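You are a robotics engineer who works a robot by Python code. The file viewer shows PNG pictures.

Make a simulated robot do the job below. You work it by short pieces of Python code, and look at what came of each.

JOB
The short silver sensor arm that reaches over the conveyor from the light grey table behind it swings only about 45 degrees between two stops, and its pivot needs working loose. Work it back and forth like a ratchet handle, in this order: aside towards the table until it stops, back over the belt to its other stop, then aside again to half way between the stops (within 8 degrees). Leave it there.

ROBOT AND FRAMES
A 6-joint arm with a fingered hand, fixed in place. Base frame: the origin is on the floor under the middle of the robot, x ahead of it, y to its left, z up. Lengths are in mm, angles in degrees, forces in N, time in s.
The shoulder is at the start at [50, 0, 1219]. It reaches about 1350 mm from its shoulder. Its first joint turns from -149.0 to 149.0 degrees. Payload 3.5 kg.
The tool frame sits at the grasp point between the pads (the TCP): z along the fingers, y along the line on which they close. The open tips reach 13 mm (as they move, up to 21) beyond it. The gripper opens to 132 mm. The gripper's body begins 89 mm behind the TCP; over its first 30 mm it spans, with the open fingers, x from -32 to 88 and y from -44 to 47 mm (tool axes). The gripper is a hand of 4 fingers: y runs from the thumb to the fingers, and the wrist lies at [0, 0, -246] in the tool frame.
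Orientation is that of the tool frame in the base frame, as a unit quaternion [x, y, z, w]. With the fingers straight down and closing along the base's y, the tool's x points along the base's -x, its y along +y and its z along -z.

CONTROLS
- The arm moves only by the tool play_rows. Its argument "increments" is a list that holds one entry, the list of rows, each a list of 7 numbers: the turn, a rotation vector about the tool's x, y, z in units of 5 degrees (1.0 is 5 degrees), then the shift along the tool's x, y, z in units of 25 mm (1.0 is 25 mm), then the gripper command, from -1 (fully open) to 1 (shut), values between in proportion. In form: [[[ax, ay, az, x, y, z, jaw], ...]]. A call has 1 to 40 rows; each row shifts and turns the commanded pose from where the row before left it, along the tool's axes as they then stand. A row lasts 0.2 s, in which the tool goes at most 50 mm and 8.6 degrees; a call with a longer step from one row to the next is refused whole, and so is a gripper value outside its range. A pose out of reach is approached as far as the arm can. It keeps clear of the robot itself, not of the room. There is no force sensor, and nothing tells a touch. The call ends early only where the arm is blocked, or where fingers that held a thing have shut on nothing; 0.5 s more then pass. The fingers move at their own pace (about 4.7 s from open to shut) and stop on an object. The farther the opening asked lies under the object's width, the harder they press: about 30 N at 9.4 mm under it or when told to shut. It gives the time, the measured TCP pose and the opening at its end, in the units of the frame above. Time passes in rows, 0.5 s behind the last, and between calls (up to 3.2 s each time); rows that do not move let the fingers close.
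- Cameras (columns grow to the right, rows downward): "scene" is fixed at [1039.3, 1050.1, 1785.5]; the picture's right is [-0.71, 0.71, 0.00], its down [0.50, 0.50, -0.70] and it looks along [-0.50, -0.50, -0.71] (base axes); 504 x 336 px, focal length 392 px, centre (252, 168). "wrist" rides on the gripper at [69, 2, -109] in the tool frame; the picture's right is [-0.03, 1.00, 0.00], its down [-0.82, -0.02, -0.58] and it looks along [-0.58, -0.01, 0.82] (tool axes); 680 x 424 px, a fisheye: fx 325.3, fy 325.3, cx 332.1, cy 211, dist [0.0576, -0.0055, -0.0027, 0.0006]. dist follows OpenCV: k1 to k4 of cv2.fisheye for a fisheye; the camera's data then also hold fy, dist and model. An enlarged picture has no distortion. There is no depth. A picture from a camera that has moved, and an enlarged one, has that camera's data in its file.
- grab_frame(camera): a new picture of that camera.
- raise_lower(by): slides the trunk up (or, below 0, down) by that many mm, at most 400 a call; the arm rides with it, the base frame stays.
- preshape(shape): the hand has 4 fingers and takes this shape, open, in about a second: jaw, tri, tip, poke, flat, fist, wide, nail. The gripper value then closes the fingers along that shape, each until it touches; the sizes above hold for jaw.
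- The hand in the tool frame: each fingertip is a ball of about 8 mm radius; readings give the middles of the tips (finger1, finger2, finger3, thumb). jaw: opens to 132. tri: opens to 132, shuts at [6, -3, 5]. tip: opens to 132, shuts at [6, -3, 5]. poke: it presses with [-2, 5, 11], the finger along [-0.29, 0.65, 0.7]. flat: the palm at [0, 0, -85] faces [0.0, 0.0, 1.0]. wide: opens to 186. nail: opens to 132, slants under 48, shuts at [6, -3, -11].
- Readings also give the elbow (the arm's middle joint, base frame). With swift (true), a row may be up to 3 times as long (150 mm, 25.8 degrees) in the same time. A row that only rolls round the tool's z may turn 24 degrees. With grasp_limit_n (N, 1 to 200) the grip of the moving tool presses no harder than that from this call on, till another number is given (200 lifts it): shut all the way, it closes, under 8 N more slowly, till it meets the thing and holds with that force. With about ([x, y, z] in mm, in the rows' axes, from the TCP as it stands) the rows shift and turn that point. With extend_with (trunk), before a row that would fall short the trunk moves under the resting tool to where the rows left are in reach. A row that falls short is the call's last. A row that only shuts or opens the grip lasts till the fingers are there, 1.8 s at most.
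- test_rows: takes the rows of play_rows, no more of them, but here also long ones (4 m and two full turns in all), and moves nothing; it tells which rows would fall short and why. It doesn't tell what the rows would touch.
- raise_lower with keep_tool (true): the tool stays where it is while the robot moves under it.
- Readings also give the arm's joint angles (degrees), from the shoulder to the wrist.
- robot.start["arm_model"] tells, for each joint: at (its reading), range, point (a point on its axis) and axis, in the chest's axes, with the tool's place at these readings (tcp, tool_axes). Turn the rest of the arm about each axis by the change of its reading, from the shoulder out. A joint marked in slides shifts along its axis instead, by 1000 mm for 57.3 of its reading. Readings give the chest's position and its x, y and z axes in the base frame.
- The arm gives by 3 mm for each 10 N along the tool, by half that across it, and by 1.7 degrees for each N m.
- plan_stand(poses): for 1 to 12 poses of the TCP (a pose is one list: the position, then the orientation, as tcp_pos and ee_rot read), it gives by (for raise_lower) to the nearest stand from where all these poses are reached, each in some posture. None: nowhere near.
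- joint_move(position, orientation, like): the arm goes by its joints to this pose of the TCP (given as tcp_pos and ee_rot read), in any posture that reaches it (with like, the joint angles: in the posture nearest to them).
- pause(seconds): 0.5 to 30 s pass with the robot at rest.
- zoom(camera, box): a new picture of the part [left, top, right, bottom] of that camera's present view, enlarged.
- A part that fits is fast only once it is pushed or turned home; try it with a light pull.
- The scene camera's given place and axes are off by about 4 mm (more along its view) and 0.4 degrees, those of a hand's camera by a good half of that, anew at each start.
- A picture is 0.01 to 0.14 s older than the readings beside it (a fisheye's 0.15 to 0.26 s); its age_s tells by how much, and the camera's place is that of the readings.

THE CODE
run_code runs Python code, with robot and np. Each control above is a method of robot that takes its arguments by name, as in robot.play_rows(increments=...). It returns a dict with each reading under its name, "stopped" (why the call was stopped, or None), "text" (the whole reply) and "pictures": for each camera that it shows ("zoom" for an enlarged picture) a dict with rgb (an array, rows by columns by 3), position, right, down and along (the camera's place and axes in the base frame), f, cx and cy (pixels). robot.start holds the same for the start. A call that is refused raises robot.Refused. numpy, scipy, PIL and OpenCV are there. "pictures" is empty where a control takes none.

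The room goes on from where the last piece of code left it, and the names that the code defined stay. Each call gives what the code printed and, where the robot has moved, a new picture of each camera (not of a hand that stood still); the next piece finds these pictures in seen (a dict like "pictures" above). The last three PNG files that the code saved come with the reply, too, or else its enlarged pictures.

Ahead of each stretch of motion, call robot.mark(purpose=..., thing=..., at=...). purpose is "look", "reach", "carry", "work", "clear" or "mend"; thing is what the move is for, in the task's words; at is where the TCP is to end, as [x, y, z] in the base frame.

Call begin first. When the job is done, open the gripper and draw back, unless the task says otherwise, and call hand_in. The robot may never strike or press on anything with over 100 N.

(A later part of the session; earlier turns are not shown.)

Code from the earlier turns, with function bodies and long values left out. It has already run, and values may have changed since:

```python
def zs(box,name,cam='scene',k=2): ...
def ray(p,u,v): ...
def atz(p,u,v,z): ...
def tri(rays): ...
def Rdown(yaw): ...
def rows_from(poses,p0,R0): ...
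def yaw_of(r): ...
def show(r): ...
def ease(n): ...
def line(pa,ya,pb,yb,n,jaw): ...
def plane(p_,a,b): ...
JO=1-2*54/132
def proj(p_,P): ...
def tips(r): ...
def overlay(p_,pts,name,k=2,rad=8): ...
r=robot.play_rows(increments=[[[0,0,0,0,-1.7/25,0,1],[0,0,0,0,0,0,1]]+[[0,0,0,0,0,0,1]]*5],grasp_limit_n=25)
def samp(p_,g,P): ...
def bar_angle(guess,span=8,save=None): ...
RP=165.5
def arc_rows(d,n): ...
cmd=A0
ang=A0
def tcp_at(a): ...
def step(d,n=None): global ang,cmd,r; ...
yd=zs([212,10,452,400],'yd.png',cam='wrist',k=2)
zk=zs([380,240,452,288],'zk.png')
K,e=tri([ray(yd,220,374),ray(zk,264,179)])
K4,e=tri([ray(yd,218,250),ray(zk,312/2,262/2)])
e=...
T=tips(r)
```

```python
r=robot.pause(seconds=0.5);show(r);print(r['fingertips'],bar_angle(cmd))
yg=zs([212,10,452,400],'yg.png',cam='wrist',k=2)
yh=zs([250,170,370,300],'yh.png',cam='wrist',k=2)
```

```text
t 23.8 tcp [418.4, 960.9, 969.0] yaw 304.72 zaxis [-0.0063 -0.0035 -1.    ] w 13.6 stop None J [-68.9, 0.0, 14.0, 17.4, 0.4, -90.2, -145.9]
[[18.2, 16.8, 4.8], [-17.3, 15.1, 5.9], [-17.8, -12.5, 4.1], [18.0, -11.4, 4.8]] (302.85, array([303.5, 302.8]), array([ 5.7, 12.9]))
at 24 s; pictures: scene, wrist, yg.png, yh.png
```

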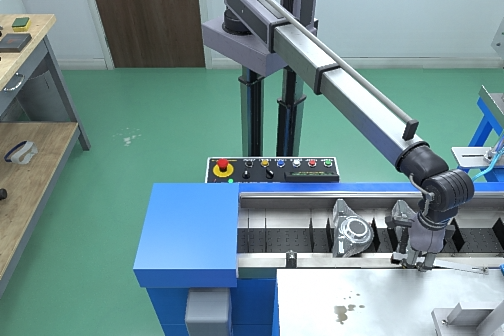

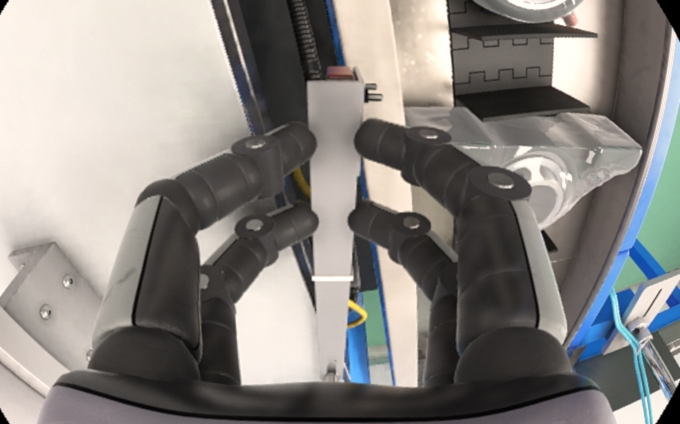

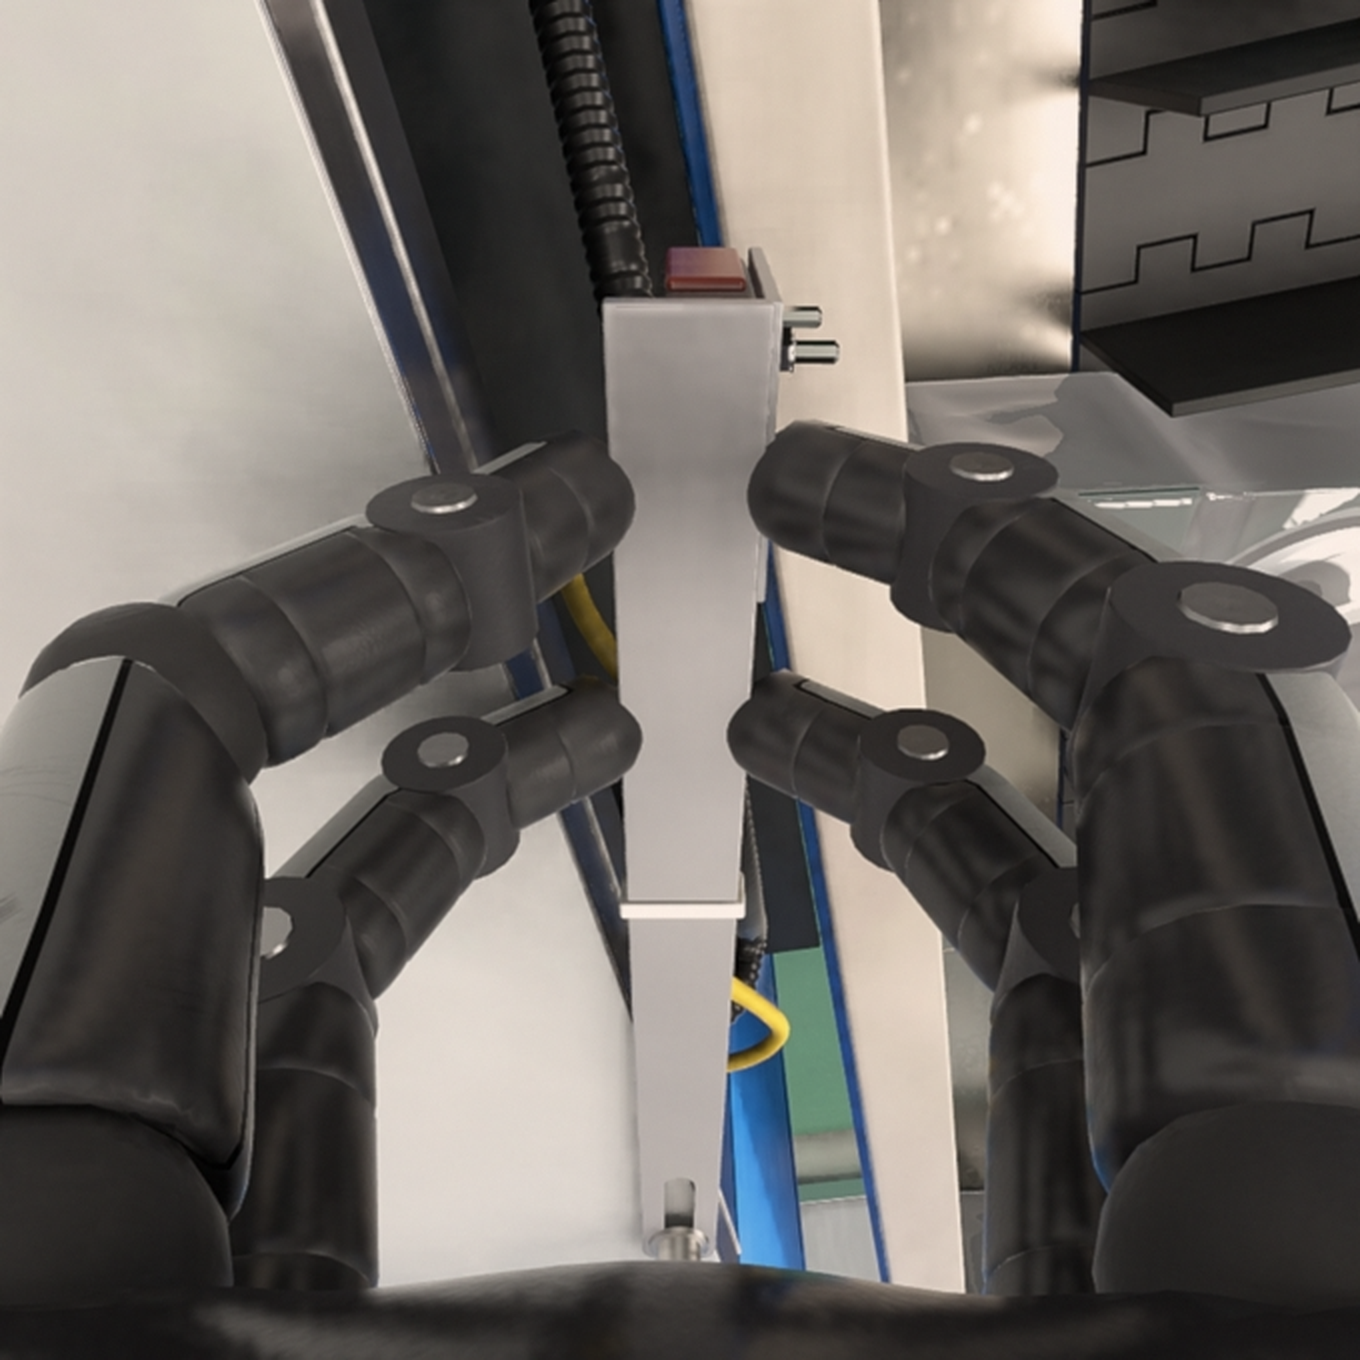

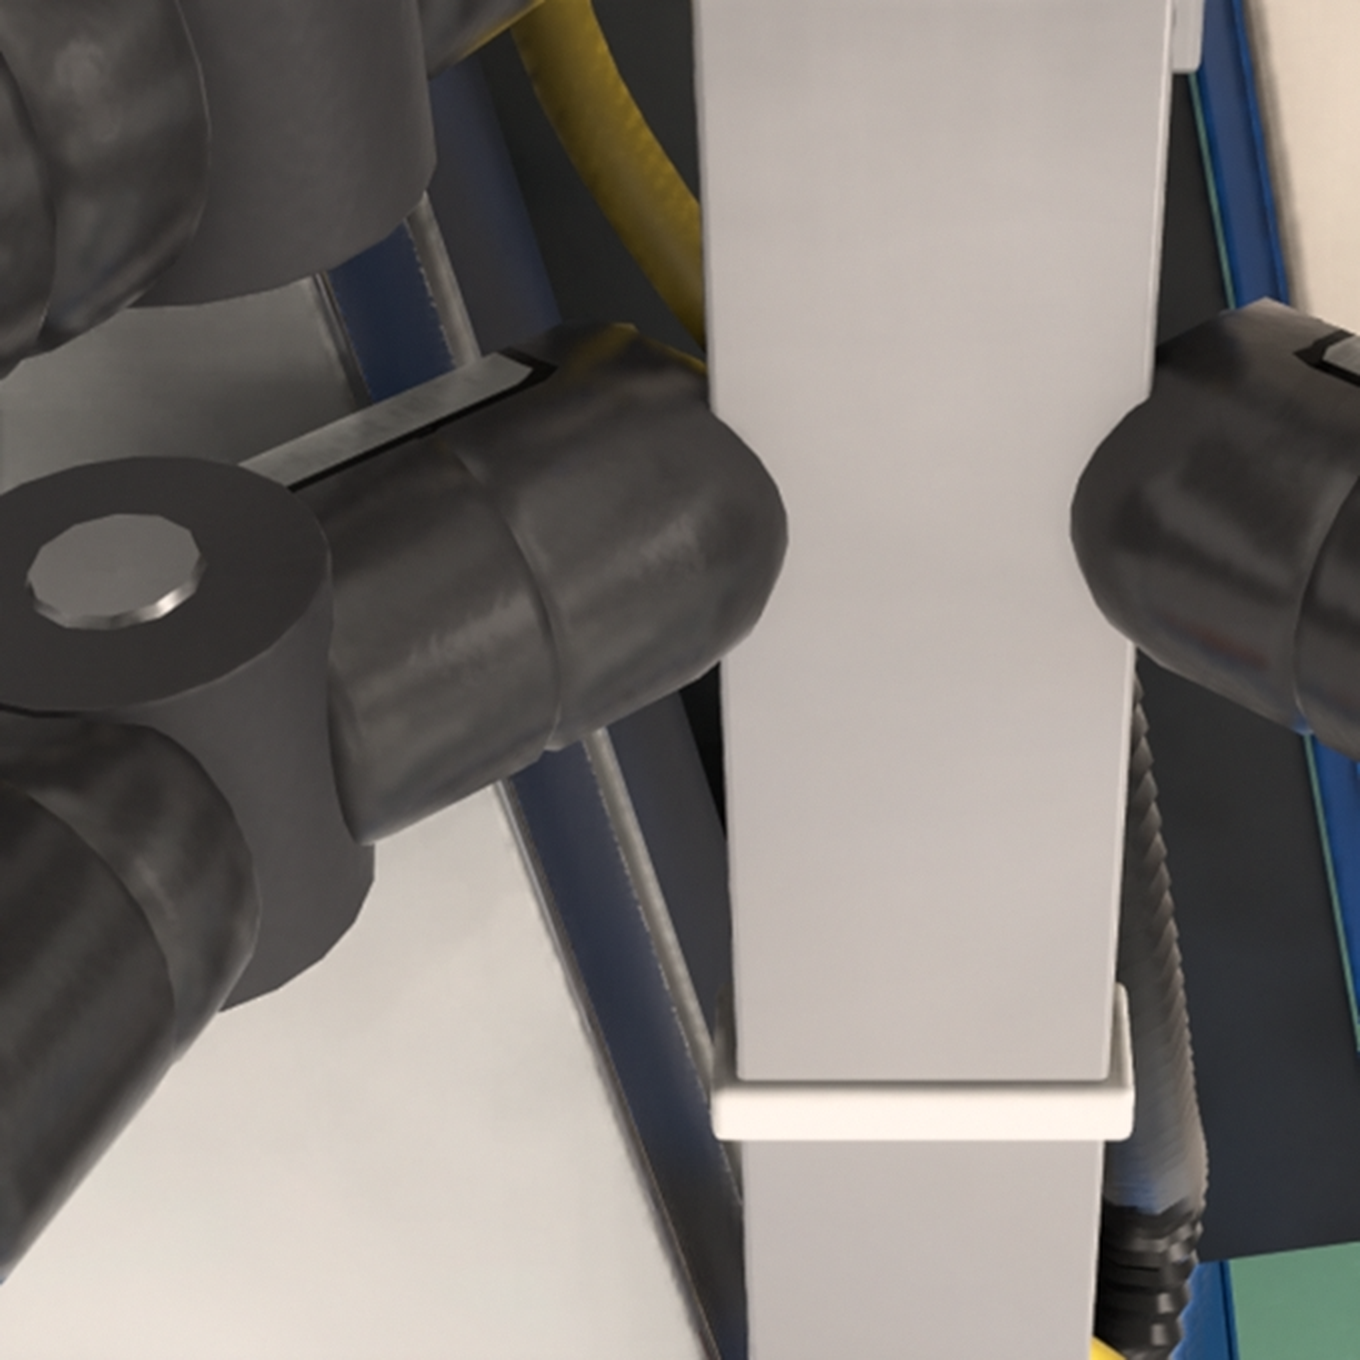

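```python
A_hi=302.85
robot.mark(purpose='work',thing='silver sensor arm: back over the belt to its other stop',at=tcp_at(258))
def sweep(d,n):
    global cmd,ang,r
    s=np.diff(np.r_[0,ease(n)])*d
    r=robot.play_rows(increments=[[[0,0,float(-x/5),0,0,0,1] for x in s]],about=[-RP,0,0]);cmd+=d
    m=bar_angle(cmd,span=7);ang=m[0];show(r);print('cmd',cmd,m,r['fingertips'])
sweep(266.5-cmd,14)
if not r['stopped'] and abs(ang-cmd)<1.2 and r['grip_width']>10:
    for d in [2,2,2,1.5,1.5,1.5,1.5,1.5]:
        adv=-step(-d)
        if r['stopped'] or adv<d-0.8 or abs(ang-cmd)>1.6 or r['grip_width']<10: break
print(bar_angle(cmd,save='b.png'))
```

```text
t 27.1 tcp [319.2, 931.6, 968.6] yaw 267.16 zaxis [ 0.0013 -0.0043 -1.    ] w 12.9 stop None J [-73.9, 0.0, 12.4, 15.7, -0.2, -90.1, -103.1]
cmd 266.5 (267.45, array([267.7, 267.2]), array([13.8, 13.9])) [[17.7, 15.5, 5.3], [-18.4, 13.8, 5.2], [-17.7, -14.1, 4.1], [18.3, -14.0, 6.1]]
t 27.8 cmd 264.5 bar 265.35 [265.6 265.1] lag -0.85 yaw 265.2 tcpang 265.8 rad 165.1 z 969.3 w 13.0 tipsy [14.9, 13.8, -14.1, -14.2] None
t 28.5 cmd 262.5 bar 263.05 [263.3 262.8] lag -0.55 yaw 263.1 tcpang 263.6 rad 165.0 z 968.6 w 13.1 tipsy [14.9, 13.8, -14.1, -14.2] None
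t 29.0 cmd 260.5 bar 261.15 [261.4 260.9] lag -0.65 yaw 261.1 tcpang 261.7 rad 164.9 z 968.9 w 13.1 tipsy [14.9, 13.8, -14.1, -14.2] None
t 29.7 cmd 259.0 bar 259.70 [259.95 259.5 ] lag -0.70 yaw 259.4 tcpang 260.0 rad 164.7 z 968.9 w 13.1 tipsy [14.9, 13.8, -14.1, -14.2] None
t 30.1 cmd 257.5 bar 258.25 [258.5 258. ] lag -0.75 yaw 258.2 tcpang 258.1 rad 165.0 z 969.1 w 13.1 tipsy [14.2, 13.8, -14.1, -14.2] None
t 30.7 cmd 256.0 bar 257.85 [258.15 257.65] lag -1.85 yaw 256.9 tcpang 258.1 rad 164.4 z 968.3 w 13.6 tipsy [14.3, 14.5, -14.1, -14.6] None
(257.85, array([258.15, 257.65]), array([14.6, 13.1]))
at 31 s; pictures: scene, wrist, b.png
```

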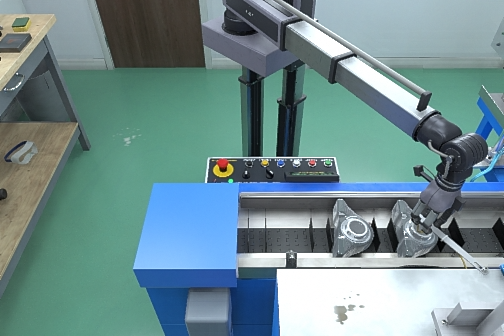

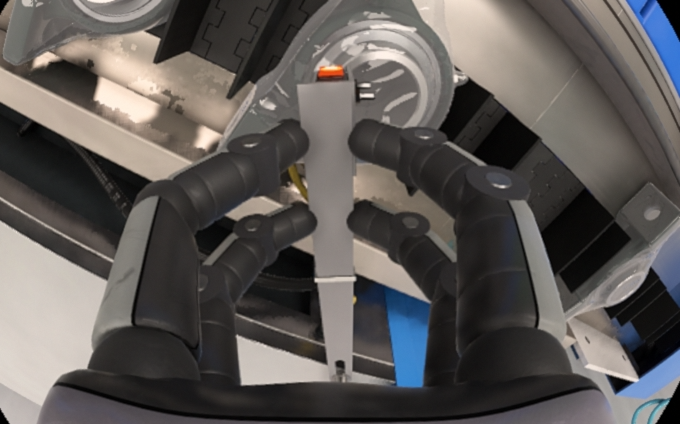

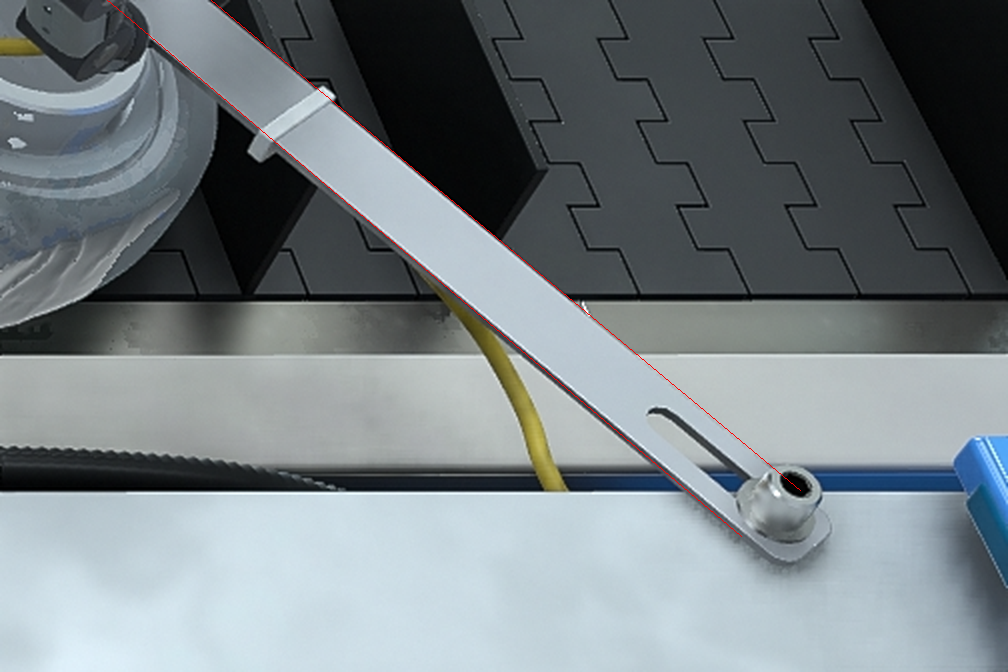

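```python
A_lo=257.85;mid=(A_lo+A_hi)/2
robot.mark(purpose='work',thing='silver sensor arm: aside to half way between the stops',at=tcp_at(mid))
sweep(mid+0.6-cmd,10)
print(mid,bar_angle(cmd,save='b.png'))
```

```text
t 33.0 tcp [356.7, 935.6, 969.0] yaw 281.03 zaxis [ 0.  0. -1.] w 13.5 stop None J [-71.8, 0.0, 12.9, 16.1, 0.0, -90.0, -119.5]
cmd 280.95000000000005 (280.25, array([280.5, 280. ]), array([12.4, 14. ])) [[17.3, 15.9, 5.0], [-18.2, 13.9, 4.7], [-18.4, -13.4, 5.1], [18.9, -12.9, 5.1]]
280.35 (280.25, array([280.5, 280. ]), array([12.4, 14. ]))
at 33 s; pictures: scene, wrist, b.png
```

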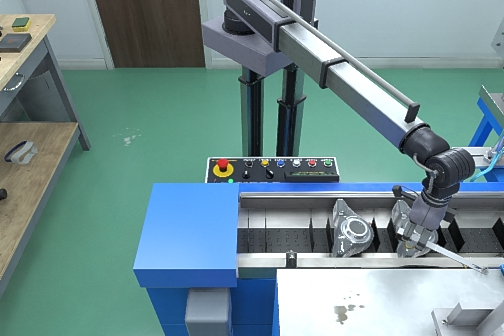

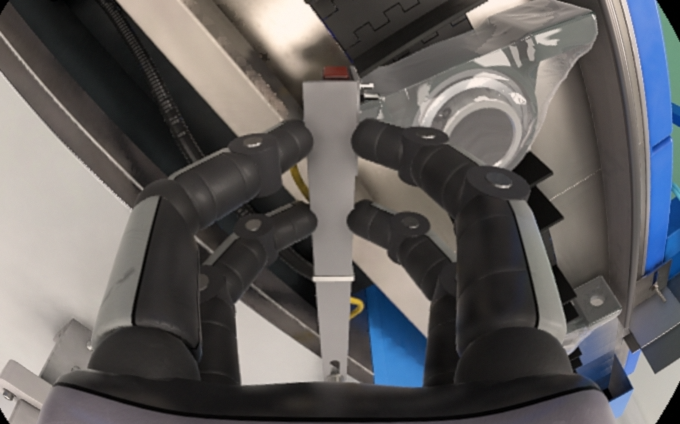

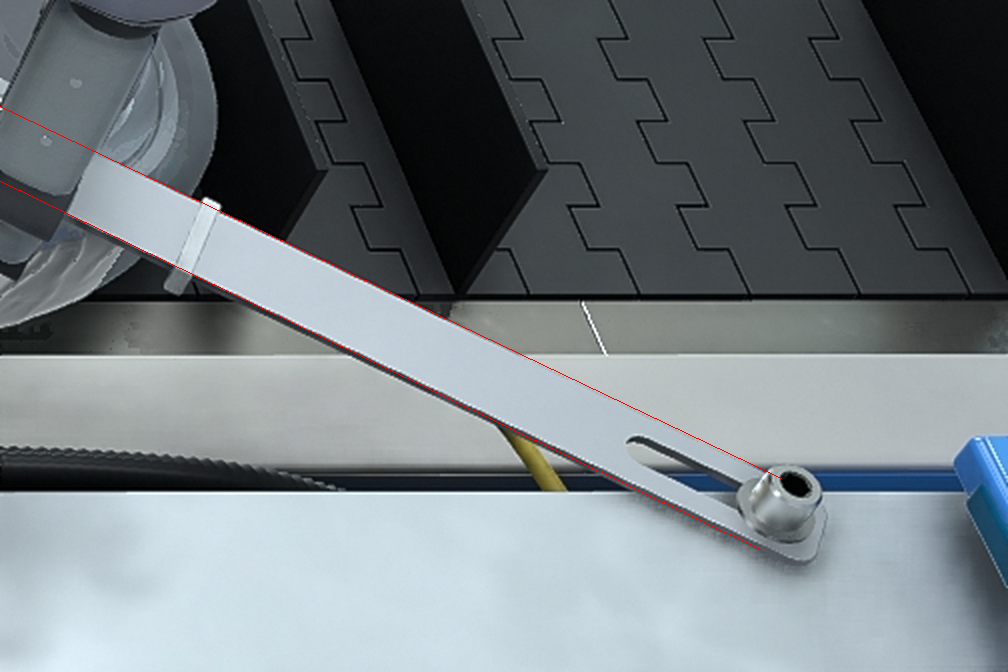

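```python
robot.mark(purpose='clear',thing='silver sensor arm',at=[380,800,1050])
r=robot.play_rows(increments=[[[0,0,0,0,0,0,JO]]]);show(r)
if r['grip_width']>35:
    r=robot.raise_lower(by=80);show(r)
    pa=np.array(r['tcp_pos']);y=yaw_of(r)
    r=robot.play_rows(increments=[line(pa,y,[380,800,pa[2]],y,10,-1)]);show(r)
print(bar_angle(mid,save='b.png'))
zn=zs([252,150,504,318],'zn.png')
```

```text
t 34.4 tcp [360.0, 935.6, 970.2] yaw 281.2 zaxis [ 0.0013  0.0015 -1.    ] w 53.4 stop None J [-71.7, 0.0, 12.9, 16.1, -0.1, -89.9, -119.6]
t 35.9 tcp [359.8, 935.5, 1049.1] yaw 281.2 zaxis [ 0.0015 -0.0013 -1.    ] w 53.3 stop None J [-71.7, 0.0, 12.9, 16.1, -0.1, -89.9, -119.6]
t 38.3 tcp [379.1, 800.5, 1050.3] yaw 281.2 zaxis [ 0.0013  0.0015 -1.    ] w 131.4 stop None J [-67.6, 0.0, 9.5, 12.6, 0.0, -89.9, -123.6]
(280.5, array([280.8 , 280.25]), array([12.6, 13.9]))
at 38 s; pictures: scene, wrist, b.png, zn.png
```

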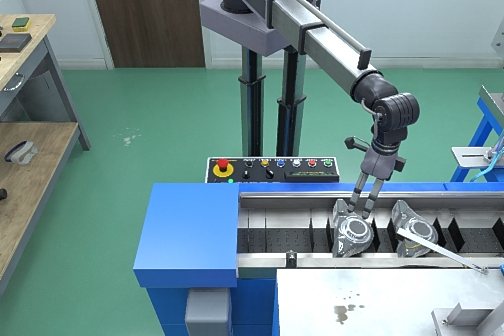

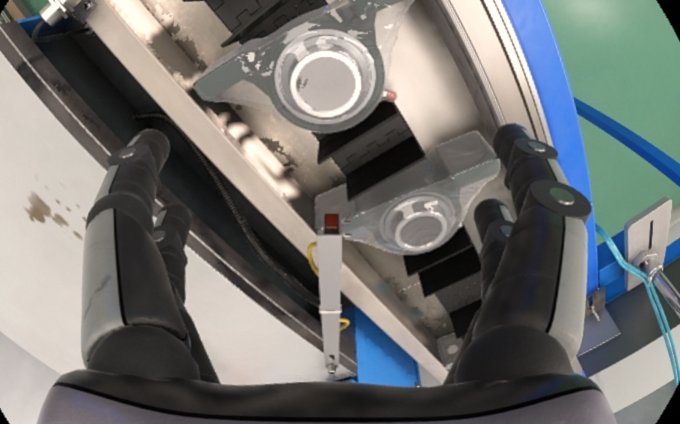

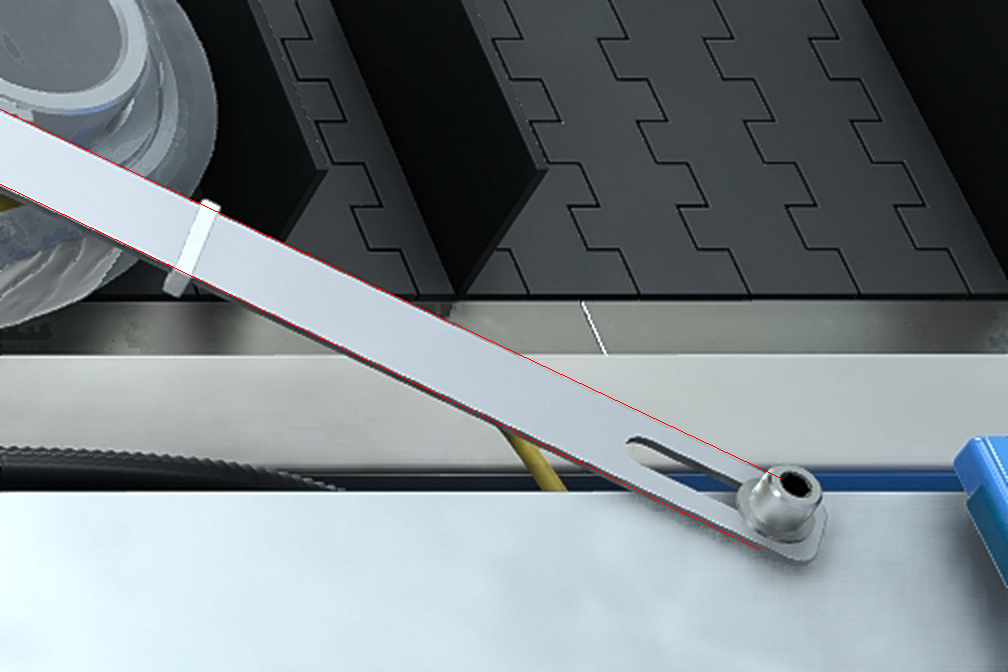

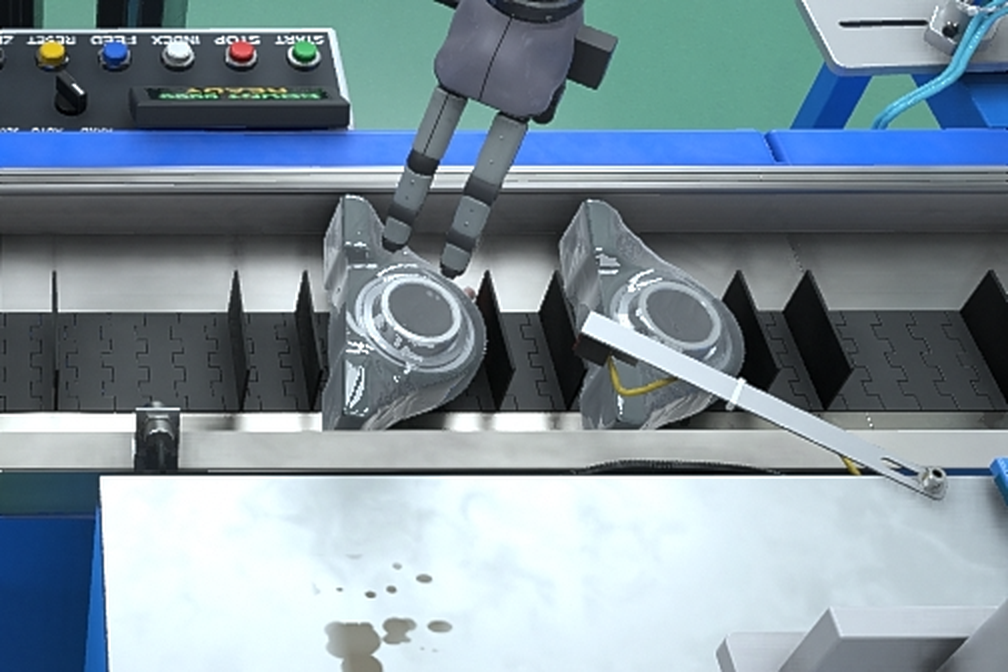

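Request:
hand_in()

```text
Handed in.
```

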